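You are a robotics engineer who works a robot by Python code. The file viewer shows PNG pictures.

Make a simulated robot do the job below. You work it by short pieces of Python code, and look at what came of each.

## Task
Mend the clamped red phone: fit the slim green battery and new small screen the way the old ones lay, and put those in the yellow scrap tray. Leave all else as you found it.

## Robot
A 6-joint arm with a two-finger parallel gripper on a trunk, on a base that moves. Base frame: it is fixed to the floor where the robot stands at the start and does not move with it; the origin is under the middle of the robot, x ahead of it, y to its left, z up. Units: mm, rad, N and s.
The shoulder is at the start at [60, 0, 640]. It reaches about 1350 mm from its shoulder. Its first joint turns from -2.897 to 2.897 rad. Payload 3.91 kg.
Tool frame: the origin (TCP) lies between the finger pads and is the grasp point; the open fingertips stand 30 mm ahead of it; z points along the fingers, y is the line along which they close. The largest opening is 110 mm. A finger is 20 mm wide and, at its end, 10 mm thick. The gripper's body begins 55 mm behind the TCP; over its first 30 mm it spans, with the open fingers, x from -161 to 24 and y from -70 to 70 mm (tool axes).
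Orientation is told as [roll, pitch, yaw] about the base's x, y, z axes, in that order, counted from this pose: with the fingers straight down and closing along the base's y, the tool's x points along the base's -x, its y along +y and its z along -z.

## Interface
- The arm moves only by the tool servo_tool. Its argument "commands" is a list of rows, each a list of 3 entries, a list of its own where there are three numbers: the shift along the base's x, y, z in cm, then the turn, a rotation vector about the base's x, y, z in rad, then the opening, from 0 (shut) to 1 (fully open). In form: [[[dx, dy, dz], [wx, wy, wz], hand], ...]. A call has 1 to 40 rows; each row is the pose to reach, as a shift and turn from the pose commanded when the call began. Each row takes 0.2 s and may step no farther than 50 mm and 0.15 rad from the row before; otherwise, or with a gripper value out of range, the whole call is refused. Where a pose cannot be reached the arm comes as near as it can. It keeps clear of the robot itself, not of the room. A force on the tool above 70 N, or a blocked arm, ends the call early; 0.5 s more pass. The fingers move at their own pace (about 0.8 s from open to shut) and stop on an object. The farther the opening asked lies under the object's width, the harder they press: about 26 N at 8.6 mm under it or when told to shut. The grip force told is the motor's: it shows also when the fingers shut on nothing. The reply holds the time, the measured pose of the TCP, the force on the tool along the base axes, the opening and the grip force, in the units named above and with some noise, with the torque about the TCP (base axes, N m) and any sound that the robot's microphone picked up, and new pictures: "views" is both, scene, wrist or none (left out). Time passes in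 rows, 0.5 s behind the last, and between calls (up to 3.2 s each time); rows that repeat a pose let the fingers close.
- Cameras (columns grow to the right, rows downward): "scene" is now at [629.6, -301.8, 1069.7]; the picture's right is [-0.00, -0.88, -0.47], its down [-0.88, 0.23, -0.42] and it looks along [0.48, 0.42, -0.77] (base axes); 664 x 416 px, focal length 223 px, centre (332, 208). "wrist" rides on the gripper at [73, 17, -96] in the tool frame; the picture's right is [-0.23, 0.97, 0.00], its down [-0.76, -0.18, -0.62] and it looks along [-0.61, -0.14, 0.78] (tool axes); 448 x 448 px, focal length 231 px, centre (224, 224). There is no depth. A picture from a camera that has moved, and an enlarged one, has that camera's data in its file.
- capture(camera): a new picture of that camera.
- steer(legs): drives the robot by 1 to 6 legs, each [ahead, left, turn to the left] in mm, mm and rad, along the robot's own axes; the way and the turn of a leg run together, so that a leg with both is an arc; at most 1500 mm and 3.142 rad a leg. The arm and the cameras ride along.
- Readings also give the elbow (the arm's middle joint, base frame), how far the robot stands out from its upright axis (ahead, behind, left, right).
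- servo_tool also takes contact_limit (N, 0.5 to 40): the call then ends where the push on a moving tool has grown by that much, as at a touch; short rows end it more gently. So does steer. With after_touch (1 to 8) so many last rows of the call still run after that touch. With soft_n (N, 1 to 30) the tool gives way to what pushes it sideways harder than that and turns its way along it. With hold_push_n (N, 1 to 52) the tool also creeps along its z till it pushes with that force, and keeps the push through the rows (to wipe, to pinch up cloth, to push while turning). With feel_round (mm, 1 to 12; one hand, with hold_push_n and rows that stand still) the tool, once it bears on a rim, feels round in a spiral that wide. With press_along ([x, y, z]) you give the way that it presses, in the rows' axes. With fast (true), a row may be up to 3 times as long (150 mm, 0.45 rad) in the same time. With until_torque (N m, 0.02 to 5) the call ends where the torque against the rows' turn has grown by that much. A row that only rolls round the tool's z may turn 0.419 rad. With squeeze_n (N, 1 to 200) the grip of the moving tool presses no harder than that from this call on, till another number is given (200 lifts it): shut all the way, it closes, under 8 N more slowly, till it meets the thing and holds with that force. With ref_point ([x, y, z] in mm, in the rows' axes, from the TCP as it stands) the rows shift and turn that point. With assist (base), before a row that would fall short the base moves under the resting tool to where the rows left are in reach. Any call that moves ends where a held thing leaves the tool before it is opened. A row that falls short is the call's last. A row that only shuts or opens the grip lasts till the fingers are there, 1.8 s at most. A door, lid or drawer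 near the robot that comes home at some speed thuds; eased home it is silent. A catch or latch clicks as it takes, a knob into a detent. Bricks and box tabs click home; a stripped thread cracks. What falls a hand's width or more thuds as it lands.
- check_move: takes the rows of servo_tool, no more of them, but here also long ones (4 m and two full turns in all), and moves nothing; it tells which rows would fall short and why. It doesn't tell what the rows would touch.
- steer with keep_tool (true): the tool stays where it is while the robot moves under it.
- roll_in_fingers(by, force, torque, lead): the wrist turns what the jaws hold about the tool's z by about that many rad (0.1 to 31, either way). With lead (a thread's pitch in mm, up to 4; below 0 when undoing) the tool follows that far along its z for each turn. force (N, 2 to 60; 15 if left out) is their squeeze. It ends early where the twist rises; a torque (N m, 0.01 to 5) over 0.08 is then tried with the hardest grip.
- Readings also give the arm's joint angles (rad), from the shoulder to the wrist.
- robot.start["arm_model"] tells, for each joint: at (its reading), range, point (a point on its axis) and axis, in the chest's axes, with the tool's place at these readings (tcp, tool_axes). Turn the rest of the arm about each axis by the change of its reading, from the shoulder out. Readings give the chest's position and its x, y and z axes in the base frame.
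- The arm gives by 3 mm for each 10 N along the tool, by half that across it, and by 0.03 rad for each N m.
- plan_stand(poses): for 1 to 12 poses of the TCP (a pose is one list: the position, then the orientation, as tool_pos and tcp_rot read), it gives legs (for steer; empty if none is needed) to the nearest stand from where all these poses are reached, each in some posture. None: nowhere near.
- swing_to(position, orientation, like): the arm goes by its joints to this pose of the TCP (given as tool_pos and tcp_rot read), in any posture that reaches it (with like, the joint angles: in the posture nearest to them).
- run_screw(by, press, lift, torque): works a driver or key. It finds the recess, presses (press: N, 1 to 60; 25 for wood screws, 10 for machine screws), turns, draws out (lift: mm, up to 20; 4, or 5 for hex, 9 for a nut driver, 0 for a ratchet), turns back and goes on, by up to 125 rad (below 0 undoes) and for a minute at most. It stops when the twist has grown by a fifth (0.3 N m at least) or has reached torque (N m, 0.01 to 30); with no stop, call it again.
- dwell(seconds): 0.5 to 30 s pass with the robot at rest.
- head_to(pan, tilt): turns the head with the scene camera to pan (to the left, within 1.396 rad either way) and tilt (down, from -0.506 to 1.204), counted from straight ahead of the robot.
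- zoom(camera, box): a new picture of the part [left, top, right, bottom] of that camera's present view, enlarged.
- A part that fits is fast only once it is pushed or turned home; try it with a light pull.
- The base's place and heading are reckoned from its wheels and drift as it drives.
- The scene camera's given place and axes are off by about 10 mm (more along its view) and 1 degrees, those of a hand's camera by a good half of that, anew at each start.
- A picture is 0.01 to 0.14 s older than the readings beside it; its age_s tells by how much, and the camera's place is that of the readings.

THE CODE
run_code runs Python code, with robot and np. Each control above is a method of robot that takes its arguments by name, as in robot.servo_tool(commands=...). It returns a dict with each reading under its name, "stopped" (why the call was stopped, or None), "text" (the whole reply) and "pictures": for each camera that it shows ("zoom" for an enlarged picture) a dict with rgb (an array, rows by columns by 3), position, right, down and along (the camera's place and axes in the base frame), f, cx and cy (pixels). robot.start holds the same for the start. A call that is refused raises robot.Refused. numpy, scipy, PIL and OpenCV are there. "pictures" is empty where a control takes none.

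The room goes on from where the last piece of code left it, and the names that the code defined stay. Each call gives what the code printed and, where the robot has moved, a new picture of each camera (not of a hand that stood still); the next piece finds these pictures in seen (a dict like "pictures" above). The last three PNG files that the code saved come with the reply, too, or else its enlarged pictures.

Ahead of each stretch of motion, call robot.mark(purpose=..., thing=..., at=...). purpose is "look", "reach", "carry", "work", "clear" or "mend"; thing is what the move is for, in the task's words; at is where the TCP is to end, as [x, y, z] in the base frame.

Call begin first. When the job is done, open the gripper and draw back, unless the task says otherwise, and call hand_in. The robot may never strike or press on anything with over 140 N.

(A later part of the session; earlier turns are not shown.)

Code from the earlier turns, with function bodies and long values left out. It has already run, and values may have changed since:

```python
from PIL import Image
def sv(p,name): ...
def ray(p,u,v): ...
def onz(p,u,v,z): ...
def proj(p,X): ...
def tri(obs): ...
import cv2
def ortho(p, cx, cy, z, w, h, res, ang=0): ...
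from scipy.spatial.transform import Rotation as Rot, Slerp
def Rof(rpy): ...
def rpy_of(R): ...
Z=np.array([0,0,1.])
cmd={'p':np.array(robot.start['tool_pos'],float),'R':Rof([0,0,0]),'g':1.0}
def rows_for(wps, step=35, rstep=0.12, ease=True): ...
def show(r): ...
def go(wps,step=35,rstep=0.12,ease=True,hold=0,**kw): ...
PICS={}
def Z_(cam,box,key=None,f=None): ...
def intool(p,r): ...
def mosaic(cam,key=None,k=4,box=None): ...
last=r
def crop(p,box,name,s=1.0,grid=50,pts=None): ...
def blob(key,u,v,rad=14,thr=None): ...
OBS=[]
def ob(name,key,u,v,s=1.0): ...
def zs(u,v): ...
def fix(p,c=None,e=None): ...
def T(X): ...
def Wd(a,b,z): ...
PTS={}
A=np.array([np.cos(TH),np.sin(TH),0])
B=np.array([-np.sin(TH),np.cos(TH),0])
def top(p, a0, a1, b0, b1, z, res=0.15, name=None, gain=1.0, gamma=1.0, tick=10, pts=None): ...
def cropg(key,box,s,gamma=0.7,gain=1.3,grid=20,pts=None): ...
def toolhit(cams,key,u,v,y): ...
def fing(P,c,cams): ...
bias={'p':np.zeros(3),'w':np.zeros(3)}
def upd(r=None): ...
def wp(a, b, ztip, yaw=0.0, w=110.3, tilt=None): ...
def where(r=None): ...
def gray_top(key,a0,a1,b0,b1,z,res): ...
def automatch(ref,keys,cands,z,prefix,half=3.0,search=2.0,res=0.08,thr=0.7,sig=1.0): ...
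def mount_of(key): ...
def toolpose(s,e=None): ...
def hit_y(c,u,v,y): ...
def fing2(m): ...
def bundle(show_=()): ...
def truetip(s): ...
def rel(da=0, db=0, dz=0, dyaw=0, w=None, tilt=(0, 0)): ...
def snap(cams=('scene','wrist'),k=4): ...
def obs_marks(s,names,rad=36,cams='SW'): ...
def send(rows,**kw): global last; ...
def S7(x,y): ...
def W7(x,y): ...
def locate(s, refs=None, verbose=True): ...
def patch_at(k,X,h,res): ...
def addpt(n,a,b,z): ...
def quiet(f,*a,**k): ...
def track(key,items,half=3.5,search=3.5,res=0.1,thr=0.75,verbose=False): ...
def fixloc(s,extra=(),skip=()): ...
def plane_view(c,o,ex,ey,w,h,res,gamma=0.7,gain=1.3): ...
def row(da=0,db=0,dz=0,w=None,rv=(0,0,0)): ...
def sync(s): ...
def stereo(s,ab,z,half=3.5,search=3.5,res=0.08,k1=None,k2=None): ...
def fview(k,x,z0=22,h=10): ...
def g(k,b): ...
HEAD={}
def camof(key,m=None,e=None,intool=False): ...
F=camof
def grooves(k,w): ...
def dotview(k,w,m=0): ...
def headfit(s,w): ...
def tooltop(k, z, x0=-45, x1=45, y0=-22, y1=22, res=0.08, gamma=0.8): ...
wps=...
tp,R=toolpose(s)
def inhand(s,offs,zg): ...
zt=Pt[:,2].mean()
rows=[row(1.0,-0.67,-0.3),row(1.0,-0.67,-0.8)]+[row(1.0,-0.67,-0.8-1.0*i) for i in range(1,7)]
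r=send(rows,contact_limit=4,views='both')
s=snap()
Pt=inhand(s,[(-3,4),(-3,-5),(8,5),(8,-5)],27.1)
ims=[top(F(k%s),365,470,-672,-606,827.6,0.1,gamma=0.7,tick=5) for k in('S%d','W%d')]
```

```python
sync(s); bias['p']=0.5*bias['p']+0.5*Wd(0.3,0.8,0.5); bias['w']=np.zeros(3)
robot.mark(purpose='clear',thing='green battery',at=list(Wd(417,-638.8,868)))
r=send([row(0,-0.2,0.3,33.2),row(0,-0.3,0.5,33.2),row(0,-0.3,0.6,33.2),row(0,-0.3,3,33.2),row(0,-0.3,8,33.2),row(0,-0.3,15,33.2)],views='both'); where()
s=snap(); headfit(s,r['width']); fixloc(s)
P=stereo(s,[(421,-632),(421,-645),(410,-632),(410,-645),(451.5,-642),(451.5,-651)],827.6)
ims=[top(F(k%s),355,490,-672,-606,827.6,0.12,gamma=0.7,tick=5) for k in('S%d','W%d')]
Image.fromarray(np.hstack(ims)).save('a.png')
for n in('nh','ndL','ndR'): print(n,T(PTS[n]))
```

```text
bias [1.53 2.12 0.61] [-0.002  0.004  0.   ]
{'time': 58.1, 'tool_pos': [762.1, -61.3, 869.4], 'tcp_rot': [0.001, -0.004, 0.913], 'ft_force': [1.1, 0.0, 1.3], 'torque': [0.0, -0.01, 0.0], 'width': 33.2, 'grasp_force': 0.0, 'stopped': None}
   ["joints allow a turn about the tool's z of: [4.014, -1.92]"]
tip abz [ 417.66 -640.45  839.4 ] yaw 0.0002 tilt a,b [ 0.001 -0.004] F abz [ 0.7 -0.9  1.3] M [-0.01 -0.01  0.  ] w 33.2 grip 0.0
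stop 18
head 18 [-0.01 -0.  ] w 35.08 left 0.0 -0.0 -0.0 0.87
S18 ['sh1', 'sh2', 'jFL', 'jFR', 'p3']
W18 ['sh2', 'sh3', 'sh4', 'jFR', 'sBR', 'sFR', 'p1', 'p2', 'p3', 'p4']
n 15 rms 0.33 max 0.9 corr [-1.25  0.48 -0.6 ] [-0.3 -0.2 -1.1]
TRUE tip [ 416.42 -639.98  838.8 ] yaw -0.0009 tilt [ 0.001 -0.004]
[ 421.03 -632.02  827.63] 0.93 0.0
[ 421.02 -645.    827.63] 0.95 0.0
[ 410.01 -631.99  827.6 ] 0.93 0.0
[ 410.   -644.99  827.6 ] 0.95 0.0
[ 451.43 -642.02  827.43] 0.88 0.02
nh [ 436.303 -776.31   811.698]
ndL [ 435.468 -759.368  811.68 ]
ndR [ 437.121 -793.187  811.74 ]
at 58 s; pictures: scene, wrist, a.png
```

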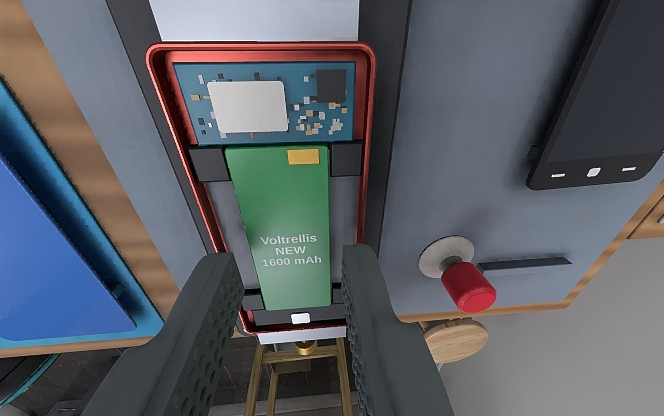

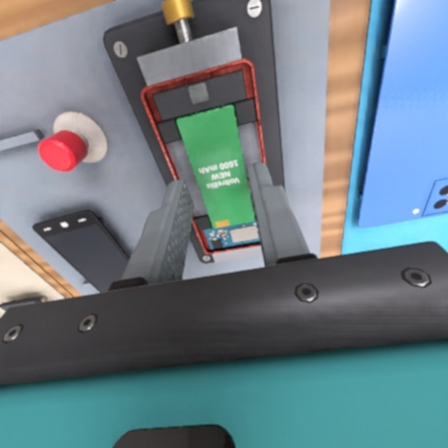

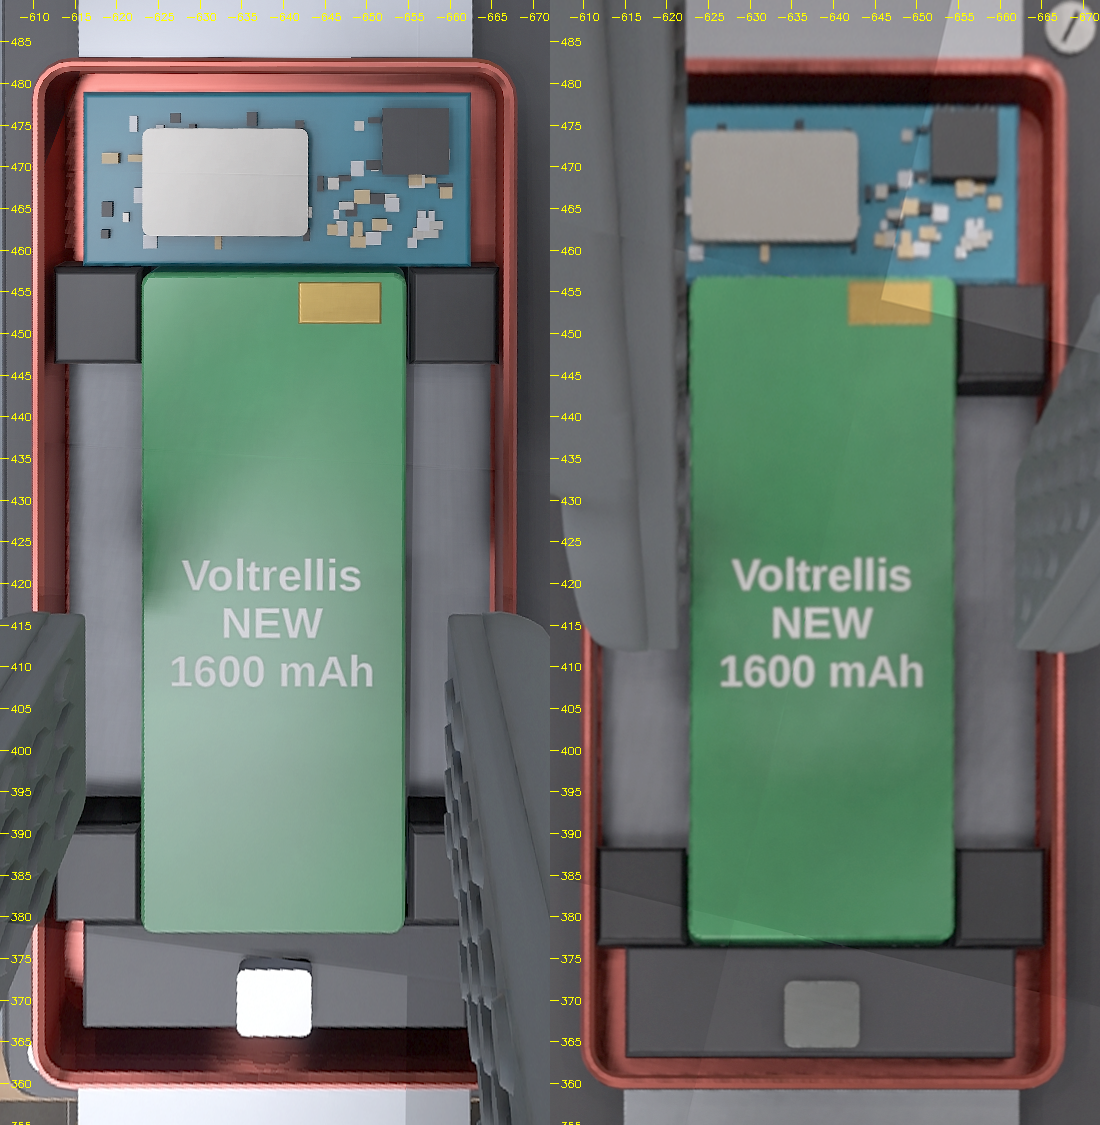

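```python
print('bias now',end=' '); b_old=bias['p'].copy(); sync(18); bias['p']=0.5*(bias['p']+b_old); bias['w']=np.zeros(3)
robot.mark(purpose='reach',thing='new screen',at=list(Wd(491.2,-773.5,848)))
r=go([wp(440,-680,850,0.015,48),wp(486,-764,842,0.045,66),wp(491.2,-773.5,828,0.049,66),wp(491.2,-773.5,817,0.049,66)],step=22,hold=1,views='both'); where()
s=snap(); headfit(s,r['width'])
k='S%d'%s;kw='W%d'%s
def marks(s,guess,rad=40):
    out={}
    for n,X in guess.items():
        o=[]
        for c in 'SW':
            kk='%s%d'%(c,s); uv=proj(F(kk),X)
            o.append((F(kk),*blob(kk,*uv,rad if c=='W' else 26)))
        Y,e=tri(o); out[n]=Y; print(n,np.round(T(Y),2),round(e[0],2))
    return out
M=marks(s,{n:PTS[n] for n in('nh','ndL','ndR')})
zs_=np.mean([v[2] for v in M.values()])
ims=[top(F(kk),420,565,-815,-735,zs_,0.12,gamma=0.55,tick=5) for kk in(k,kw)]
Image.fromarray(np.hstack(ims)).save('a.png')
```

```text
bias now bias [ 0.63  0.71 -0.42] [ 0.003 -0.003  0.   ]
{'time': 60.6, 'tool_pos': [911.5, -83.1, 848.7], 'tcp_rot': [0.005, 0.001, 0.964], 'ft_force': [-0.1, 0.5, -1.0], 'torque': [-0.03, 0.01, 0.0], 'width': 68.1, 'grasp_force': 0.0, 'stopped': None}
   ["joints allow a turn about the tool's z of: [4.014, -1.92]"]
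tip abz [ 491.62 -771.87  818.7 ] yaw 0.0512 tilt a,b [0.005 0.001] F abz [ 0.3  0.4 -1. ] M [-0.01  0.03  0.  ] w 68.1 grip 0.0
stop 19
head 19 [-0.29  0.08] w 68.46 left 0.0 0.36 0.3 0.41
nh [ 438.14 -776.18  811.08] 0.02
ndL [ 437.38 -759.25  811.11] 0.03
ndR [ 438.94 -793.07  811.09] 0.02
at 61 s; pictures: scene, wrist, a.png
```

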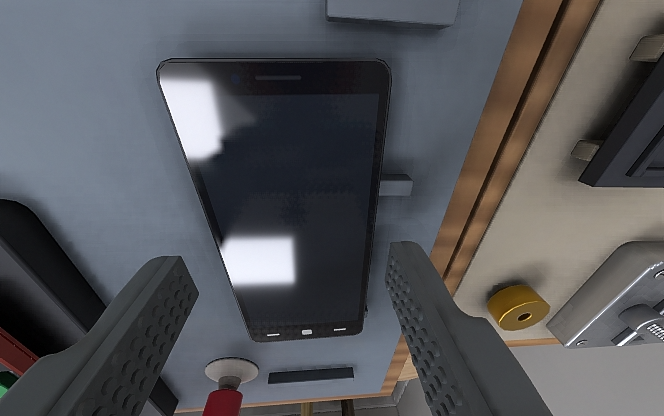

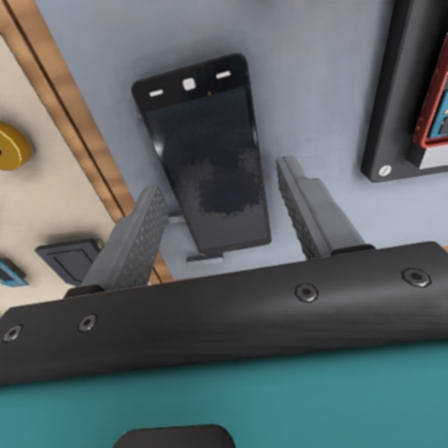

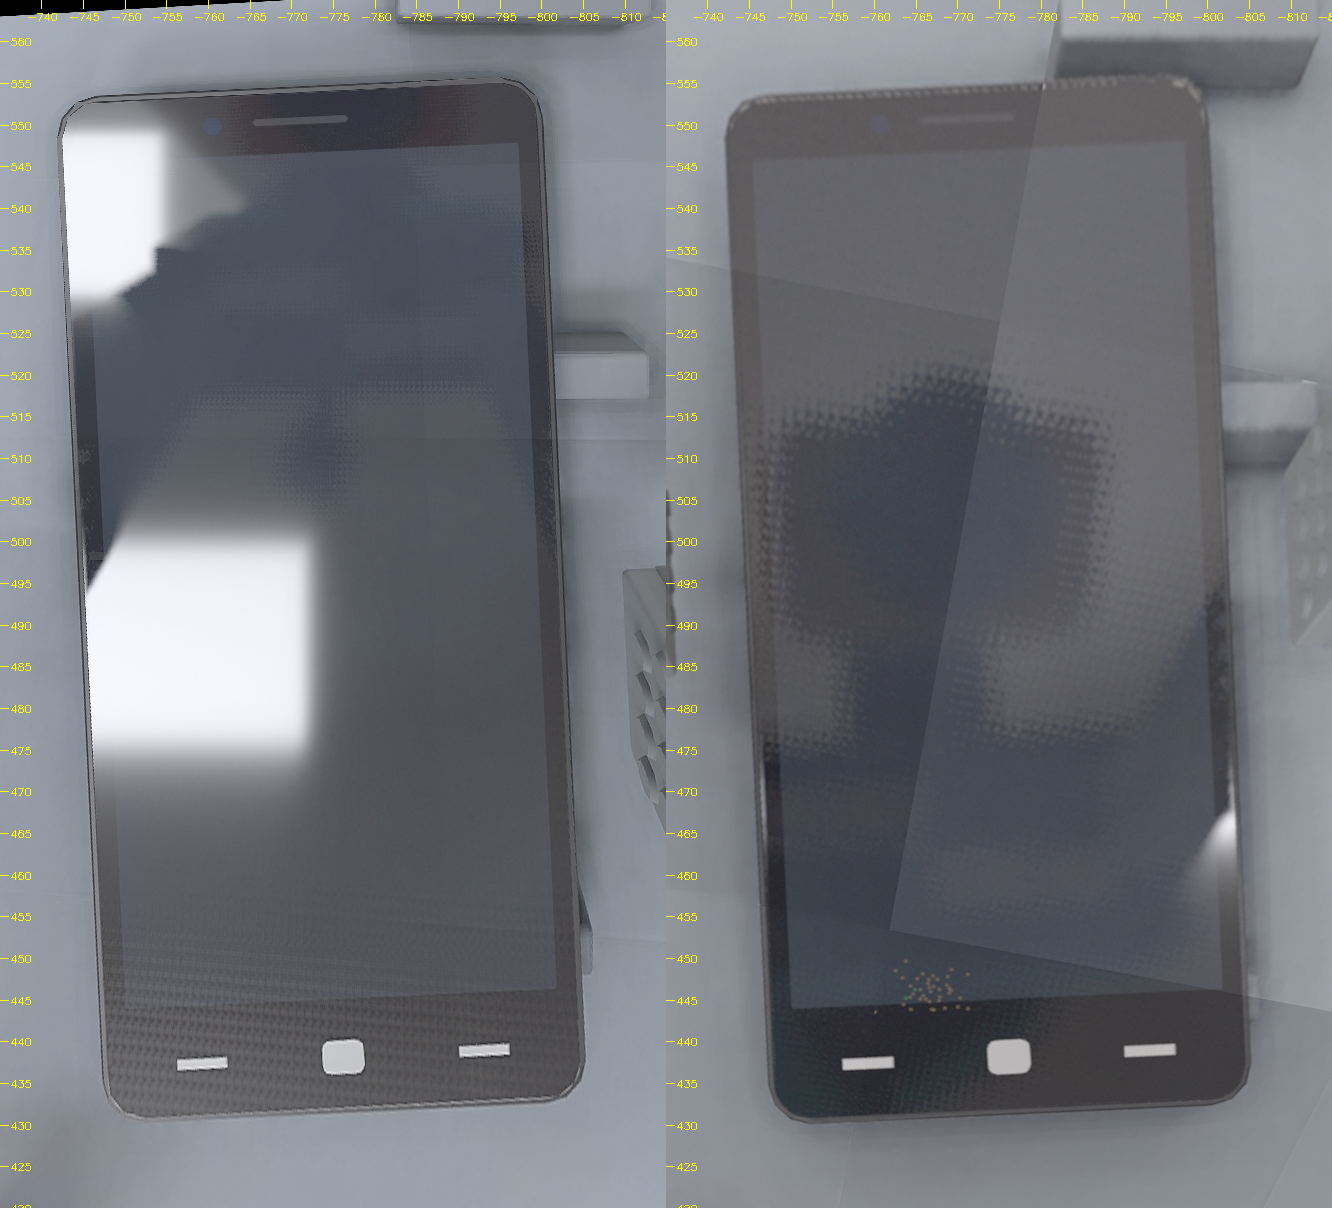

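```python
robot.mark(purpose='reach',thing='new screen',at=list(Wd(493,-773.6,839.2)))
r=go([rel(1.4,-1.7,-4,-0.004,64,tilt=(-0.004,-0.001)),rel(1.4,-1.7,-9.4,-0.004,64,tilt=(-0.004,-0.001))],step=3.5,ease=False,views='both'); where()
s=snap(); headfit(s,r['width']); print(HEAD[s])
if np.abs(HEAD[s]).max()<0.0006: HEAD[s]=np.zeros(2)
def screen_in_tool(s,guess):
    M=marks(s,guess); tp,R=toolpose(s)
    u=M['ndL']-M['ndR']; u/=np.linalg.norm(u); v=np.cross(u,Z)
    # far marks: ends of the ear piece and the camera dot
    far=quiet(stereo,s,[tuple(T(M['nh']+112.3*v+q*u)[:2]) for q in(4.5,10,-4.5)],M['nh'][2],half=2.6,search=1.5)
    Q={n:R.T@(X-tp) for n,X in M.items()}; Fq=np.array([R.T@(Wd(*p)-tp) for p in far])
    print('in tool',{n:np.round(q,2) for n,q in Q.items()},'\nfar',np.round(Fq,2))
    return M,Q,Fq
d=Wd(0,0,0)
M,Q,Fq=screen_in_tool(s,M)
Image.fromarray(np.hstack([tooltop(c+str(s),Q['nh'][2],-66,66,-36,36,0.11,0.55) for c in 'SW'])).save('a.png')
```

```text
{'time': 61.5, 'tool_pos': [915.1, -83.3, 837.5], 'tcp_rot': [-0.002, 0.001, 0.957], 'ft_force': [0.0, 0.4, 0.2], 'torque': [0.0, -0.01, 0.02], 'width': 64.4, 'grasp_force': 0.0, 'stopped': None}
   ["joints allow a turn about the tool's z of: [4.014, -1.92]"]
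tip abz [ 493.67 -775.05  807.5 ] yaw 0.0442 tilt a,b [-0.002  0.001] F abz [0.3 0.2 0.2] M [-0.01 -0.01  0.02] w 64.4 grip 0.0
stop 20
head 20 [-0.28 -0.23] w 64.45 left -0.0 0.36 0.24 0.37
[-0. -0.]
nh [ 438.27 -777.15  811.11] 0.08
ndL [ 437.52 -760.08  811.18] 0.26
ndR [ 439.08 -793.89  811.17] 0.21
in tool {'nh': array([55.44,  0.34, 26.44]), 'ndL': array([55.44, 17.43, 26.34]), 'ndR': array([ 55.37, -16.42,  26.42])} 
far [[-56.93   5.25  26.14]
 [-56.64   9.81  25.97]
 [-56.89  -3.92  26.08]]
at 62 s; pictures: scene, wrist, a.png
```

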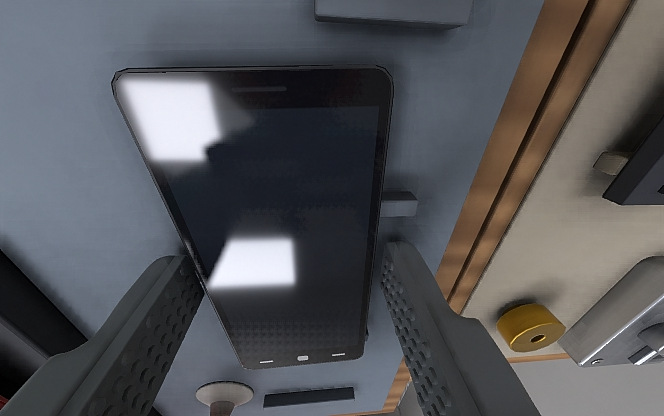

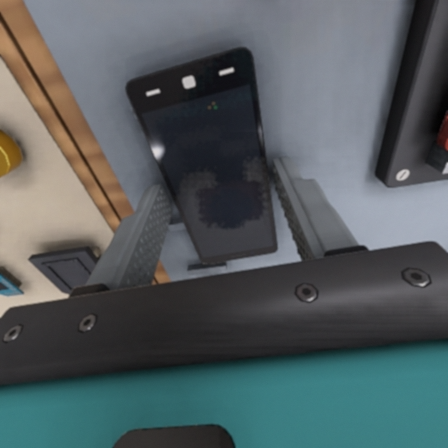

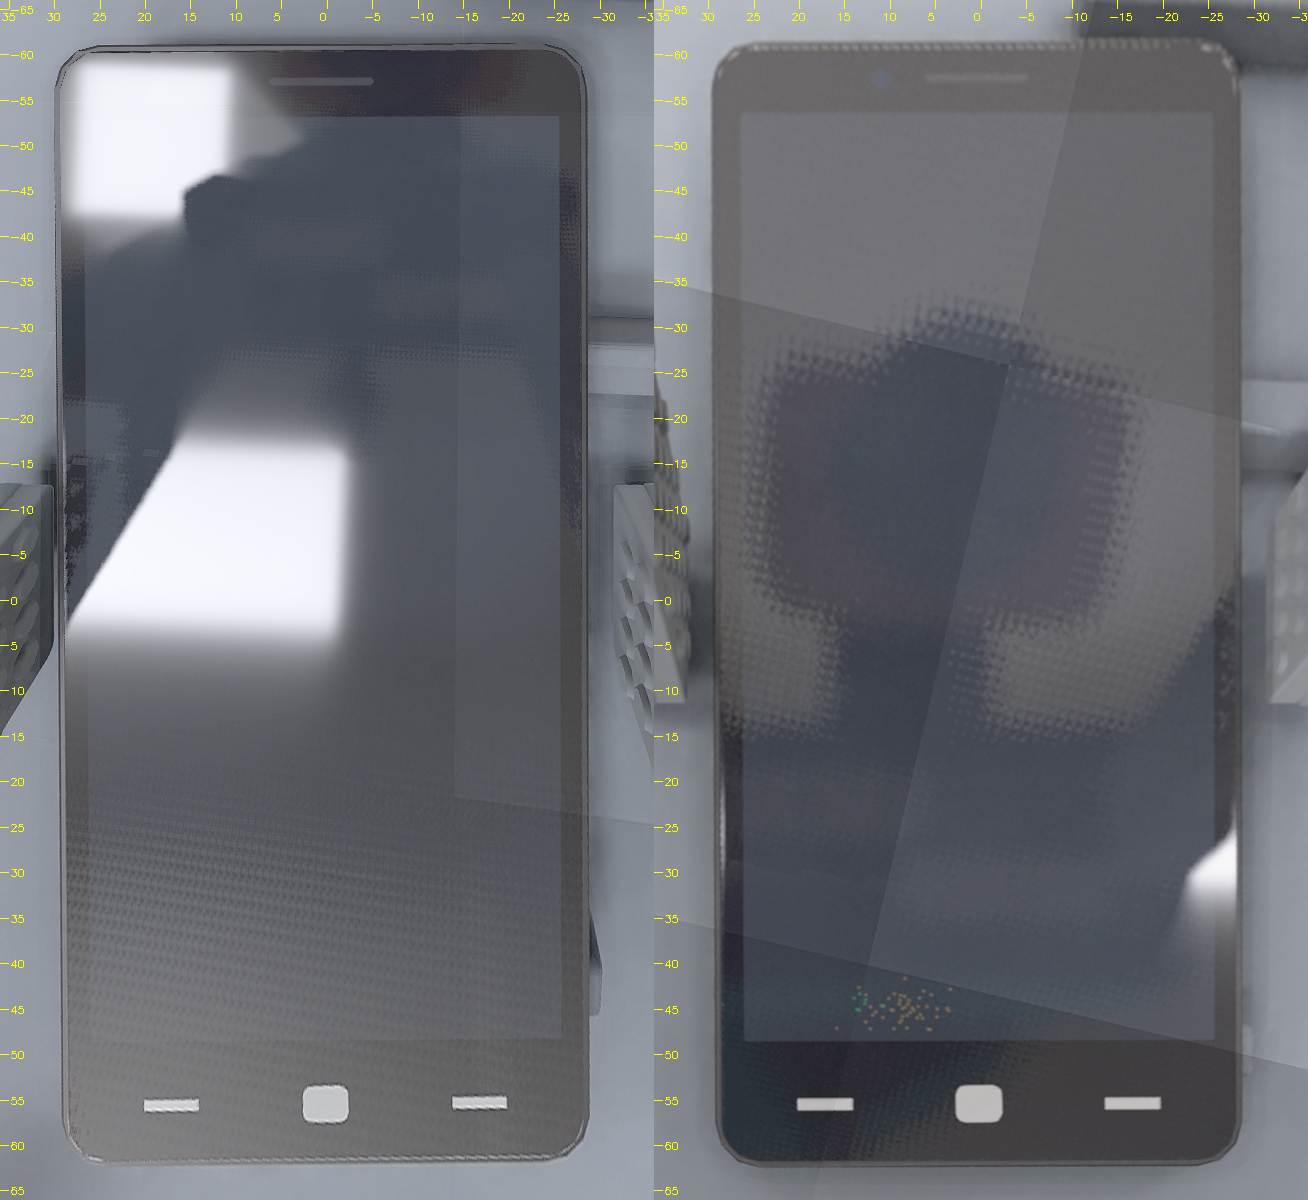

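```python
robot.mark(purpose='reach',thing='new screen',at=list(Wd(493,-773.6,839.3)))
rows=[row(-0.3,0.4,2.0),row(-0.3,0.4,2.0)]+[row(-0.3,0.4,2.0,0)]*3
r=send(rows,squeeze_n=22,views='both'); where()
s=snap(); headfit(s,r['width'])
if np.abs(HEAD[s]).max()<0.0006: HEAD[s]=np.zeros(2)
tp,R=toolpose(s)
def marks(s,guess,rad=40):
    out={}
    for n,X in guess.items():
        o=[]
        for c in 'SW':
            kk='%s%d'%(c,s); uv=proj(F(kk),X)
            uv=blob(kk,*uv,rad if c=='W' else 30); o.append((F(kk),*blob(kk,*uv,rad if c=='W' else 32)))
        Y,e=tri(o); out[n]=Y; print(n,np.round(T(Y),2),round(e[0],2))
    return out
G={'nh':[55.2,0,28.3],'ndL':[55.2,17,28.3],'ndR':[55.2,-17,28.3]}
M,Q,Fq=screen_in_tool(s,{n:tp+R@np.array(v) for n,v in G.items()})
Image.fromarray(np.hstack([tooltop(c+str(s),Q['nh'][2],-66,66,-36,36,0.11,0.55) for c in 'SW'])).save('a.png')
```

```text
{'time': 62.9, 'tool_pos': [914.1, -83.6, 840.5], 'tcp_rot': [-0.001, 0.001, 0.957], 'ft_force': [-0.5, -0.1, 0.7], 'torque': [-0.01, -0.01, -0.01], 'width': 57.4, 'grasp_force': 19.8, 'stopped': None}
   ['mean force: [-0.07, -0.04, 0.13]', "joints allow a turn about the tool's z of: [4.014, -1.92]"]
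tip abz [ 492.82 -774.41  810.5 ] yaw 0.0442 tilt a,b [-0.001  0.001] F abz [-0.4  0.3  0.7] M [-0.01  0.   -0.01] w 57.4 grip 19.8
stop 21
head 21 [-0.23 -0.23] w 57.6 left 0.01 0.3 0.24 0.48
nh [ 436.99 -776.94  812.21] 0.04
ndL [ 436.25 -760.02  812.08] 0.04
ndR [ 437.78 -793.89  812.35] 0.09
in tool {'nh': array([55.89, -0.06, 28.35]), 'ndL': array([55.89, 16.88, 28.46]), 'ndR': array([ 55.85, -17.03,  28.22])} 
far [[-56.44   4.83  28.62]
 [-56.08   9.12  28.28]
 [-56.41  -4.39  28.52]]
at 63 s; pictures: scene, wrist, a.png
```

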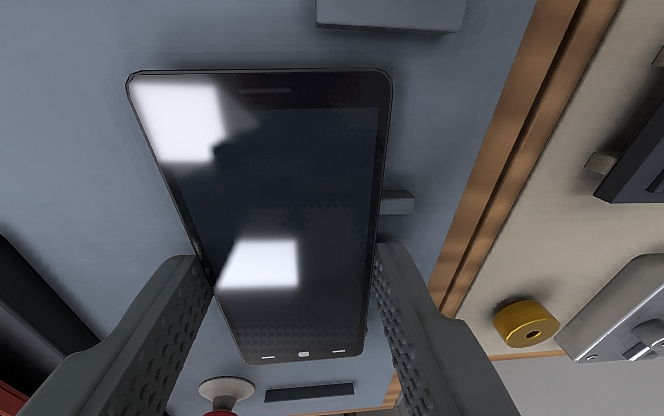

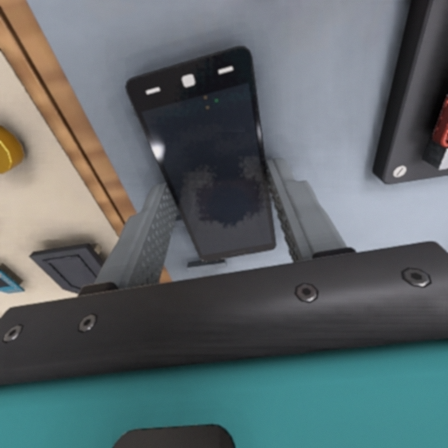

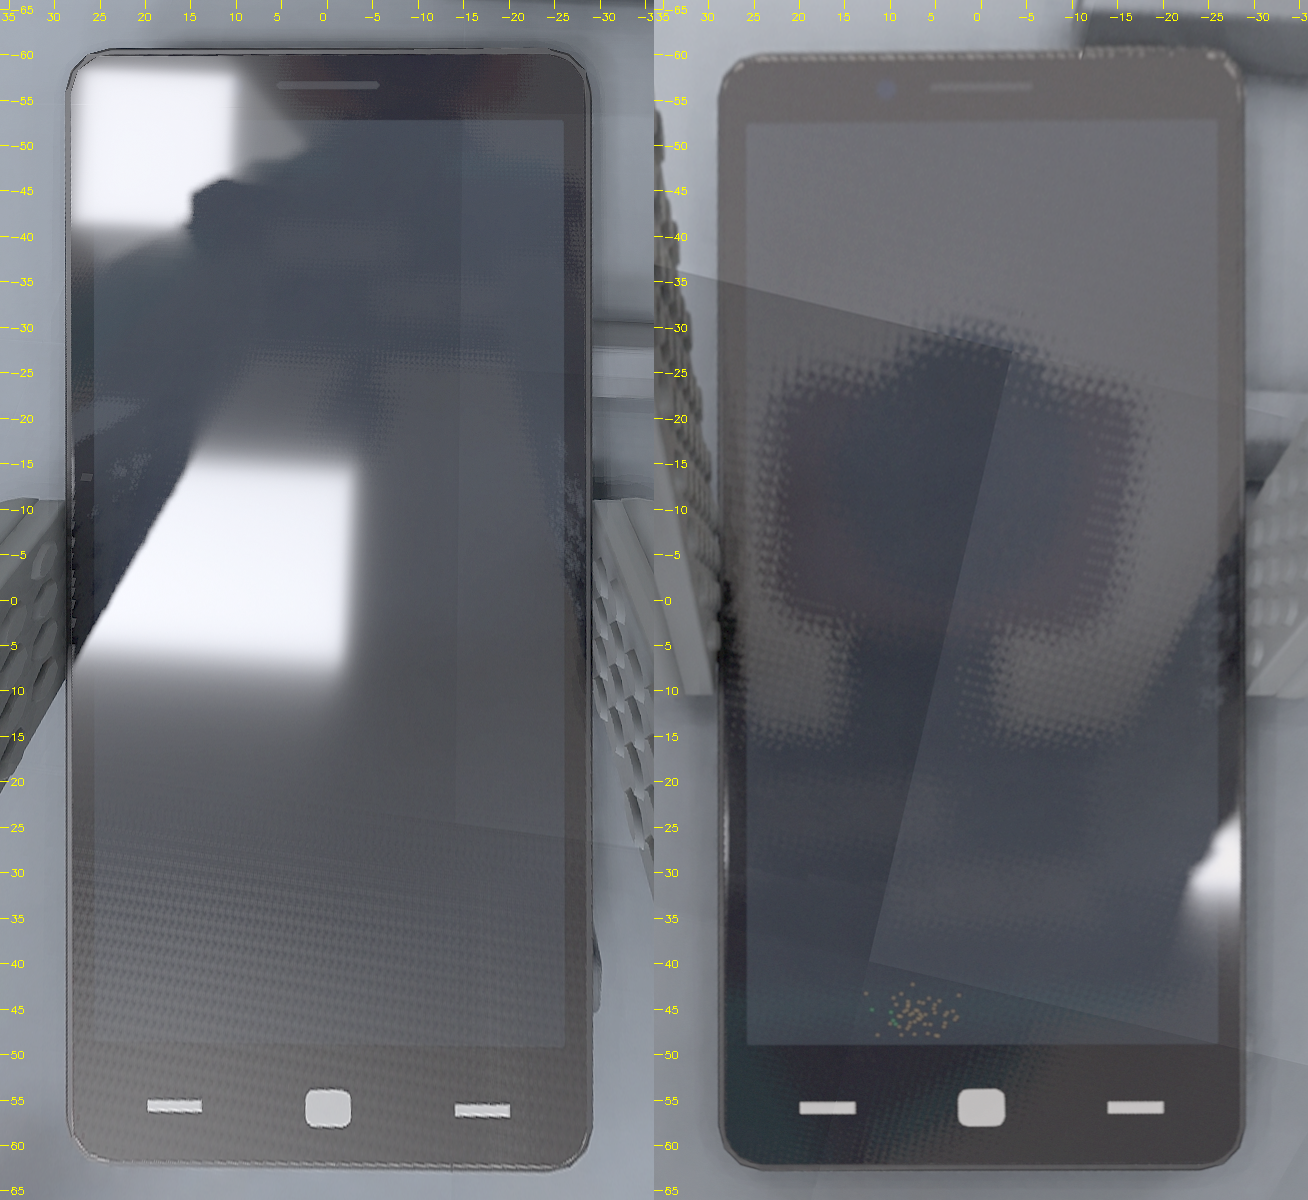

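```python
bias['p']=Wd(1.0,1.3,0.7); bias['w']=np.zeros(3)
robot.mark(purpose='carry',thing='new screen',at=list(Wd(422.2,-638.8,866)))
wps=[rel(0,0,8,0,0),wp(490,-768,846,0.04,0),wp(440,-670,852,0.01,0),wp(422.2,-638.8,846,0,0,tilt=(0.005,0)),wp(422.2,-638.8,836.5,0,0,tilt=(0.005,0))]
r=go(wps,step=15,hold=1,squeeze_n=26,views='both'); where()
s=snap(); headfit(s,r['width'])
if np.abs(HEAD[s]).max()<0.0006: HEAD[s]=np.zeros(2)
Image.fromarray(np.asarray(PICS['W%d'%s]['rgb'])[0:1150,250:1350]).save('b.png')
Image.fromarray(cv2.resize(np.asarray(PICS['S%d'%s]['rgb']),None,fx=.5,fy=.5,interpolation=cv2.INTER_AREA)).save('a.png')
fixloc(s,skip=['sh1','sh2','sh3','sh4','p1','p2','p3','p4'])
```

```text
{'time': 66.3, 'tool_pos': [763.7, -55.7, 867.7], 'tcp_rot': [0.007, 0.001, 0.914], 'ft_force': [0.4, 0.3, 0.0], 'torque': [-0.01, 0.05, 0.01], 'width': 56.9, 'grasp_force': 26.1, 'stopped': None}
   ["joints allow a turn about the tool's z of: [4.014, -1.92]"]
tip abz [ 422.92 -638.11  837.7 ] yaw 0.0012 tilt a,b [0.007 0.001] F abz [ 0.5 -0.1  0. ] M [0.03 0.04 0.01] w 56.9 grip 26.1
stop 22
head 22 [-0.03 -0.  ] w 57.47 left -0.0 0.3 0.24 0.47
S22 []
W22 ['jFR', 'sBL', 'sFR']
n 3 rms 0.18 max 0.3 corr [-0.78 -0.32 -1.49] [-0.   0.4 -0.8]
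TRUE tip [ 422.13 -638.43  836.21] yaw 0.0004 tilt [0.007 0.001]
at 66 s; pictures: scene, wrist, b.png, a.png
```

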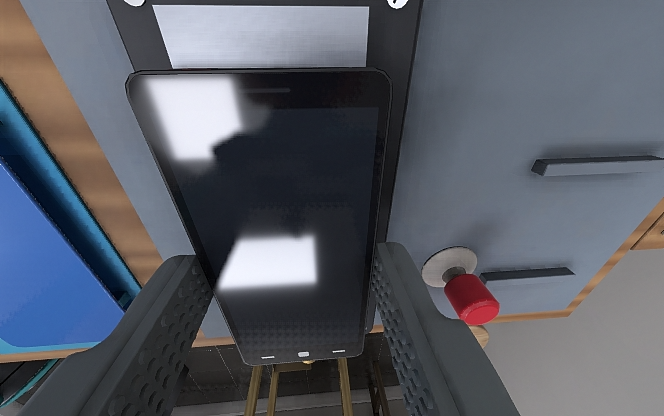

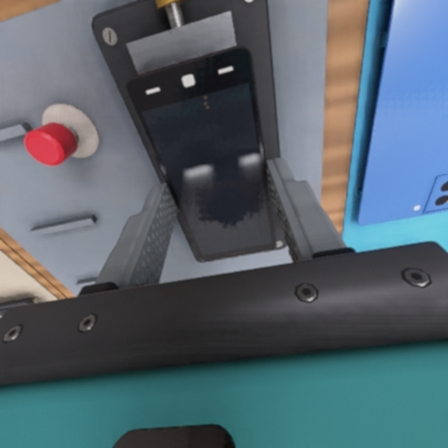

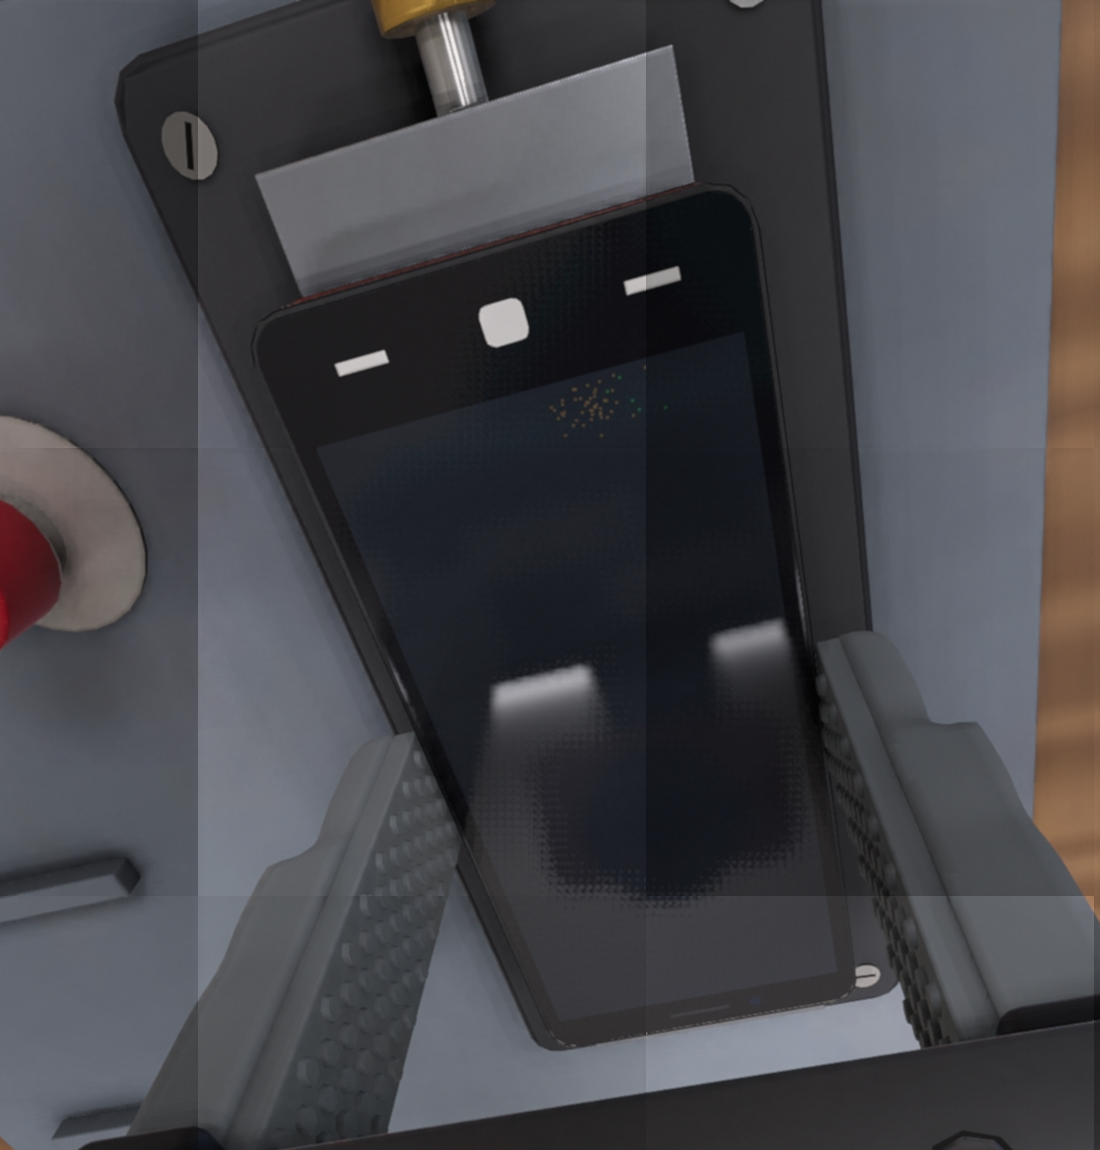

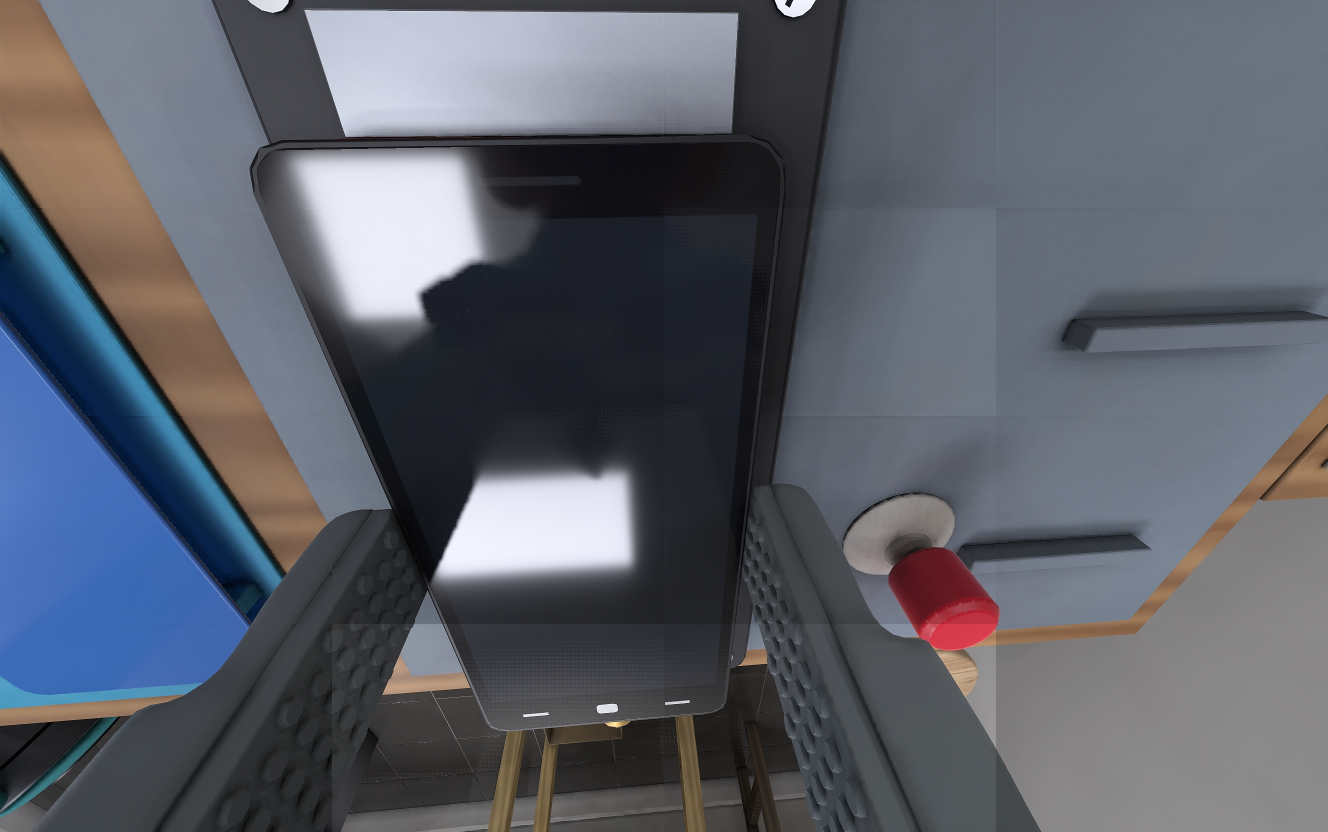

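```python
def edge_off(key,X,nrm,along,l0,l1,srch=1.2,res=0.03):
    t=np.arange(-srch,srch+1e-6,res); l=np.linspace(l0,l1,25)
    P=X+t[None,:,None]*nrm+l[:,None,None]*along
    uv=proj(F(key),P).astype('float32'); H,W=PICS[key]['rgb'].shape[:2]
    g=cv2.remap(np.asarray(PICS[key]['rgb']).astype('float32').mean(2),uv[...,0]-.5,uv[...,1]-.5,cv2.INTER_LINEAR,borderMode=cv2.BORDER_REPLICATE).mean(0)
    d=-np.gradient(cv2.GaussianBlur(g[None],(0,0),2)[0]); i=int(np.argmax(d[3:-3]))+3
    lo,hi=max(i-5,0),i+6; w=np.clip(d[lo:hi],0,None)**2
    return float((t[lo:hi]*w).sum()/w.sum())
JN={'jBL':(1,1),'jBR':(1,-1),'jFL':(-1,1),'jFR':(-1,-1)}
def corner(key,n,srch=1.2):
    sa,sb=JN[n]; X=PTS[n]
    da=edge_off(key,X,sa*A,-sb*B,1.5,5,srch); db=edge_off(key,X,sb*B,-sa*A,1.5,4,srch)
    return sa*da,sb*db
REFC={}
for c,ns in(('S',('jBL','jBR')),('W',('jFL','jFR'))):
    for n in ns:
        v=np.array([corner(c+str(q),n) for q in(7,8,18)]); REFC[c,n]=v.mean(0); print(c,n,np.round(v,2).tolist())
def loc2(s):
    for it in range(3):
        OBS[:]=[o for o in OBS if PICS[o[1]]['stop']!=s]
        for (c,n),ref in REFC.items():
            k=c+str(s); da,db=np.array(corner(k,n,2.2 if it==0 else 0.9))-ref
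            ob(n,k,*proj(F(k),PTS[n]+da*A+db*B),1.0)
        track('W%d'%s,[('sFR','W7')],search=2.5)
        r=locate(s) if it==2 else quiet(locate,s)
    return r
loc2(s)
tp,R=toolpose(s)
G={'nh':[55.9,0,28.3],'ndL':[55.9,17,28.3],'ndR':[55.9,-17,28.3]}
M,Q,Fq=screen_in_tool(s,{n:tp+R@np.array(v) for n,v in G.items()})
print('far world',[np.round(T(tp+R@q),2) for q in Fq]); print('old',T(PTS['oh']),T(PTS['odL']),T(PTS['odR']))
zs_=M['nh'][2]
ims=[top(F(k%s),352,490,-674,-604,zs_,0.11,gamma=0.55,tick=5) for k in('S%d','W%d')]
Image.fromarray(np.hstack(ims)).save('a.png')
ims=[top(F(k),352,490,-674,-604,830.95,0.11,gamma=0.55,tick=5) for k in('S4','W4')]
Image.fromarray(np.hstack(ims)).save('b.png')
```

```text
S jBL [[-0.04, 0.02], [-0.15, -0.06], [0.17, -0.84]]
S jBR [[-0.03, -0.01], [-0.51, 0.03], [0.87, 0.0]]
W jFL [[-0.05, 0.06], [-0.03, 0.03], [-0.09, 0.0]]
W jFR [[-0.08, -0.0], [-0.06, -0.02], [-0.11, -0.03]]
n 5 rms 1.15 max 3.0 corr [-0.56 -0.17 -1.71] [-2.4  3.7 -0.7]
TRUE tip [ 422.25 -638.35  836.  ] yaw 0.0005 tilt [0.005 0.005]
nh [ 366.38 -638.42  837.91] 0.02
ndL [ 366.38 -621.54  837.88] 0.01
ndR [ 366.42 -655.35  837.97] 0.03
in tool {'nh': array([55.88, -0.04, 28.35]), 'ndL': array([55.88, 16.85, 28.46]), 'ndR': array([ 55.86, -16.96,  28.21])} 
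far [[-56.6   11.09  28.71]
 [-56.38  -4.36  28.51]]
far world [array([ 478.85, -627.24,  837.07]), array([ 478.64, -642.69,  837.2 ])]
old [ 366.318 -638.786  830.924] [ 366.401 -621.908  830.992] [ 366.323 -655.8    830.97 ]
at 66 s; pictures: a.png, b.png
```

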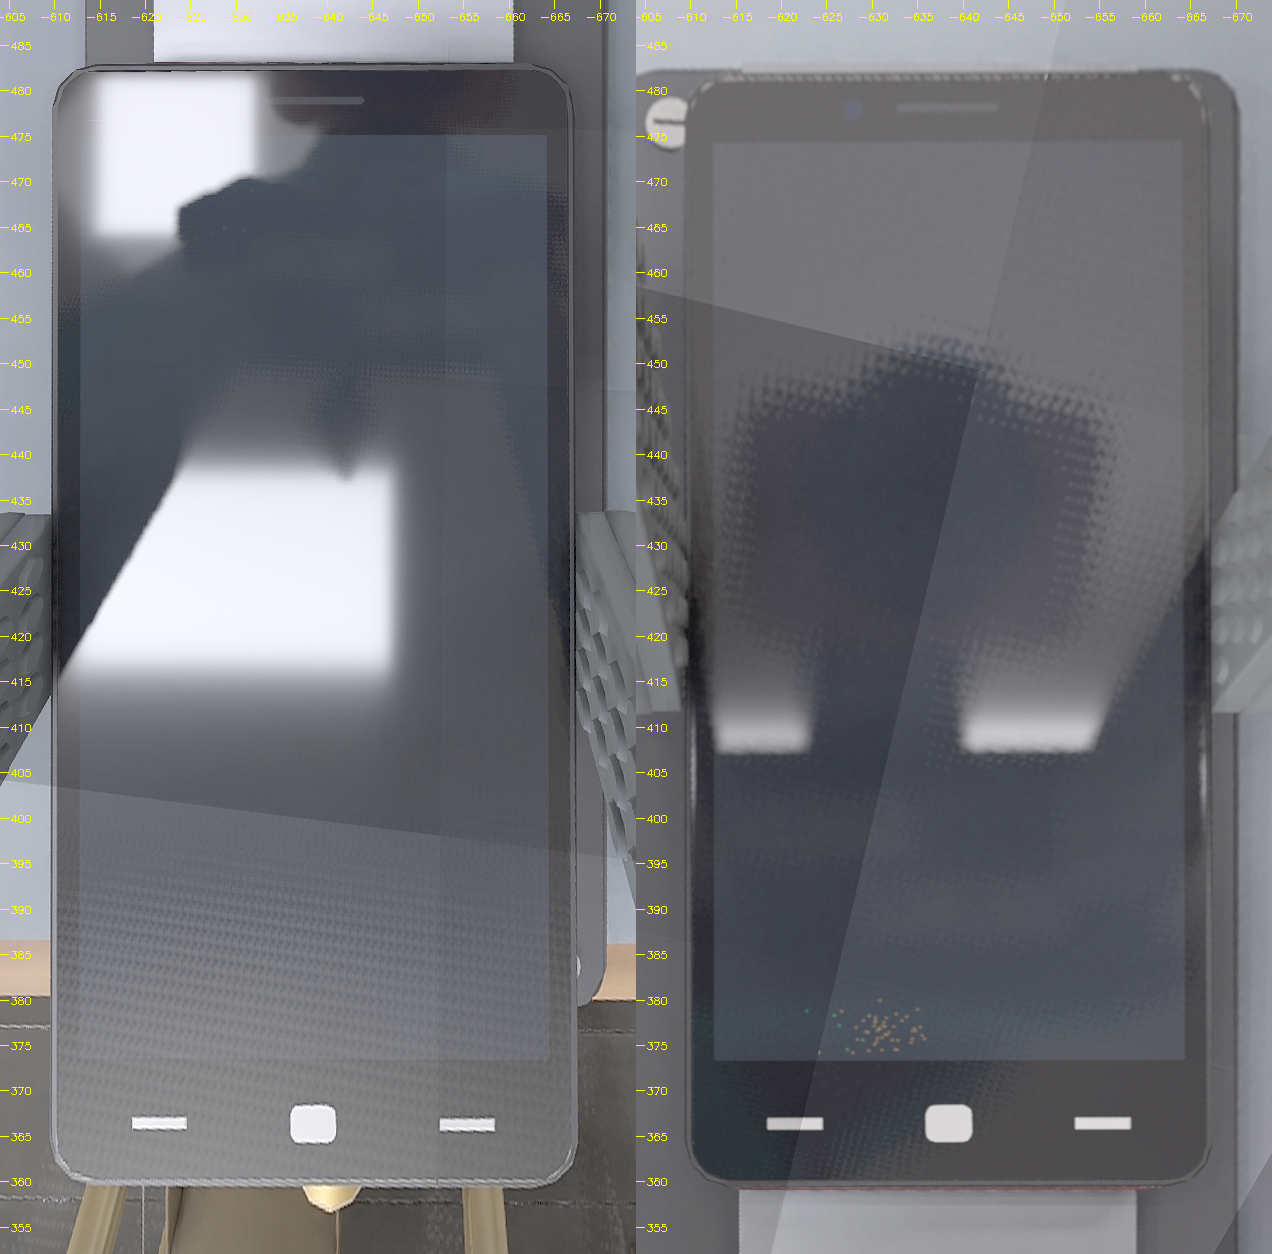

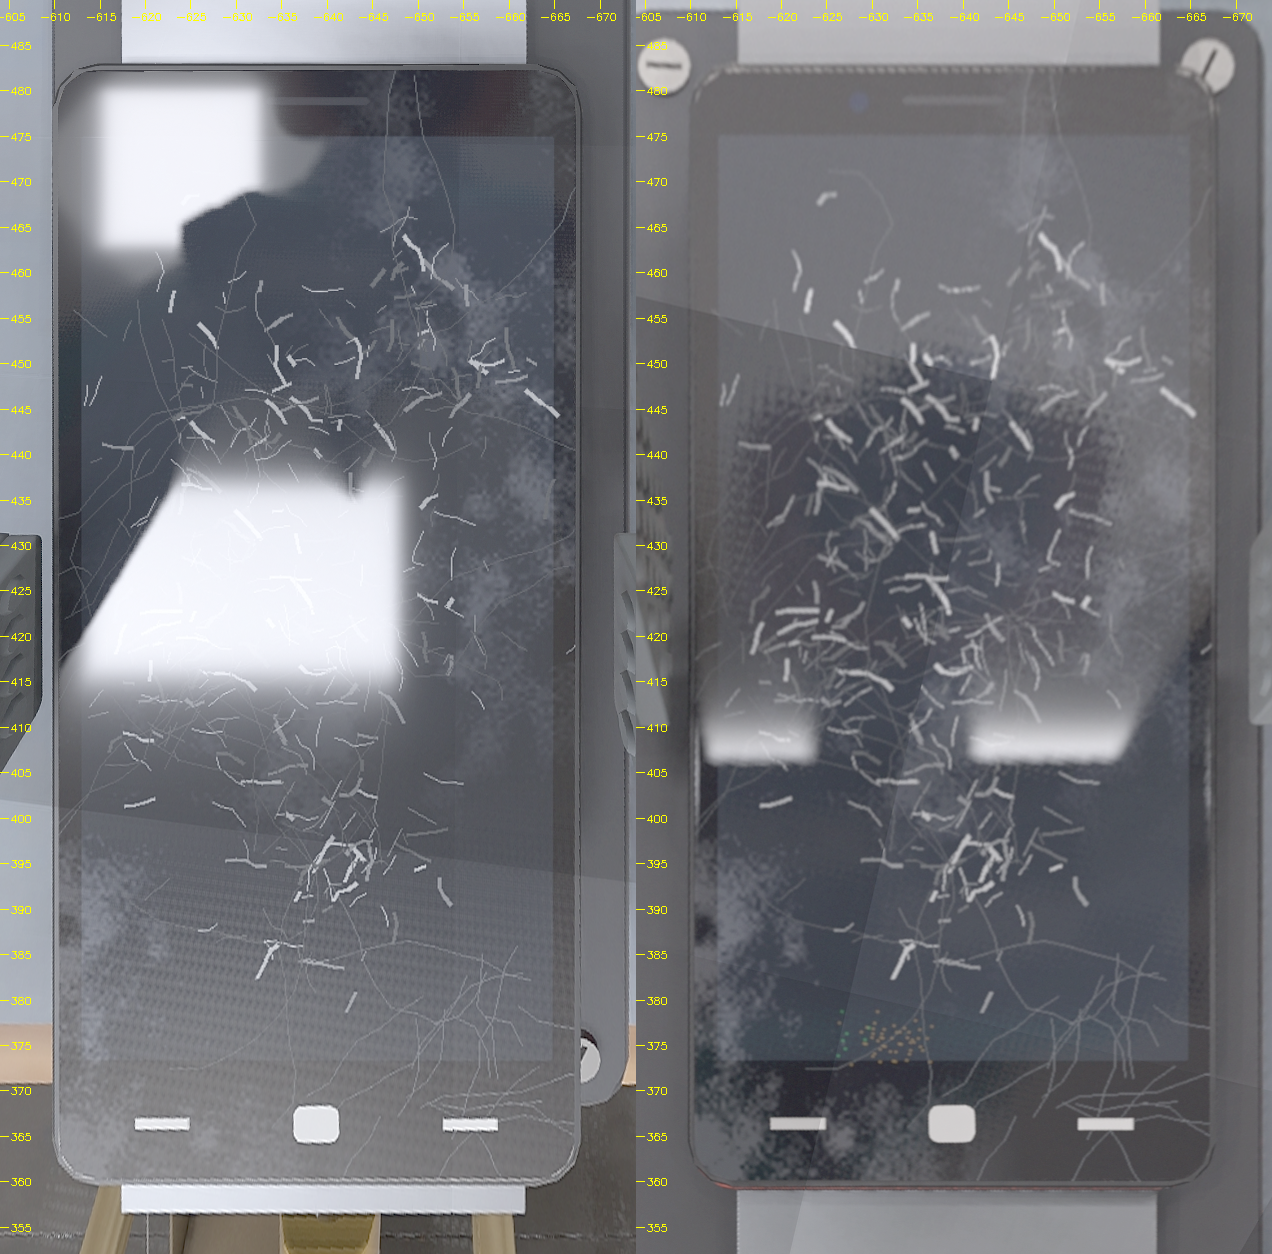

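```python
for n in('jBL','jBR'):
    print([np.round(corner(k,n),2) for k in('S7','S3')]); REFC['S',n]=np.array(corner('S7',n))
loc2(s); tp,R=toolpose(s)
for n,q in Q.items(): print(n,np.round(T(tp+R@q),2))
print('far world',[np.round(T(tp+R@q),2) for q in Fq])
```

```text
[array([-0.04,  0.02]), array([-0.05,  0.07])]
[array([-0.03, -0.01]), array([-0.05, -0.04])]
n 5 rms 0.1 max 0.2 corr [-0.75 -0.2  -1.52] [-0.5  1.1 -0.1]
TRUE tip [ 422.14 -638.33  836.18] yaw 0.0011 tilt [0.006 0.002]
nh [ 366.26 -638.44  837.95]
ndL [ 366.25 -621.56  837.94]
ndR [ 366.3  -655.36  837.98]
far world [array([ 478.73, -627.19,  837.42]), array([ 478.53, -642.64,  837.52])]
at 66 s; pictures: none, as the robot has not moved
```

```python
robot.mark(purpose='carry',thing='new screen',at=list(Wd(422.2,-638.8,859.4)))
rows=[row(0.05,-0.42,-1.0*i) for i in range(1,10)]
r=send(rows,contact_limit=4,views='both'); where()
def check():
    global s,tp,R,M,Q,Fq
    s=snap(); HEAD[s]=np.zeros(2); loc2(s); tp,R=toolpose(s)
    M,Q,Fq=screen_in_tool(s,{n:tp+R@np.array(v) for n,v in G.items()})
    print('far world',[np.round(T(tp+R@q),2) for q in Fq])
    ims=[top(F(k%s),352,498,-674,-604,M['nh'][2],0.12,gamma=0.55,tick=5) for k in('S%d','W%d')]
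    Image.fromarray(np.hstack(ims)).save('a.png')
check()
```

```text
{'time': 68.3, 'tool_pos': [764.7, -56.6, 859.7], 'tcp_rot': [0.006, 0.0, 0.911], 'ft_force': [-1.8, -0.3, 1.7], 'torque': [0.0, 0.04, 0.02], 'width': 56.9, 'grasp_force': 25.7, 'stopped': None}
   ["joints allow a turn about the tool's z of: [4.014, -1.92]", 'heard: snap']
tip abz [ 422.85 -639.48  829.7 ] yaw -0.0018 tilt a,b [ 0.006 -0.   ] F abz [-1.3  1.2  1.7] M [0.03 0.02 0.02] w 56.9 grip 25.7
stop 23
n 5 rms 5.43 max 17.0 corr [-0.45  0.05  0.82] [3.7 2.7 2. ]
TRUE tip [ 422.33 -639.32  830.53] yaw 0.0002 tilt [0.01  0.003]
nh [ 366.45 -639.38  832.31] 0.02
ndL [ 366.46 -622.47  832.38] 0.01
ndR [ 366.48 -656.3   832.27] 0.04
in tool {'nh': array([55.88, -0.03, 28.37]), 'ndL': array([55.87, 16.88, 28.46]), 'ndR': array([ 55.85, -16.96,  28.25])} 
far [[-56.67  11.18  28.78]
 [-56.4   -4.41  28.42]]
far world [array([ 479.  , -628.14,  831.7 ]), array([ 478.73, -643.74,  831.91])]
at 68 s; pictures: scene, wrist, a.png
```

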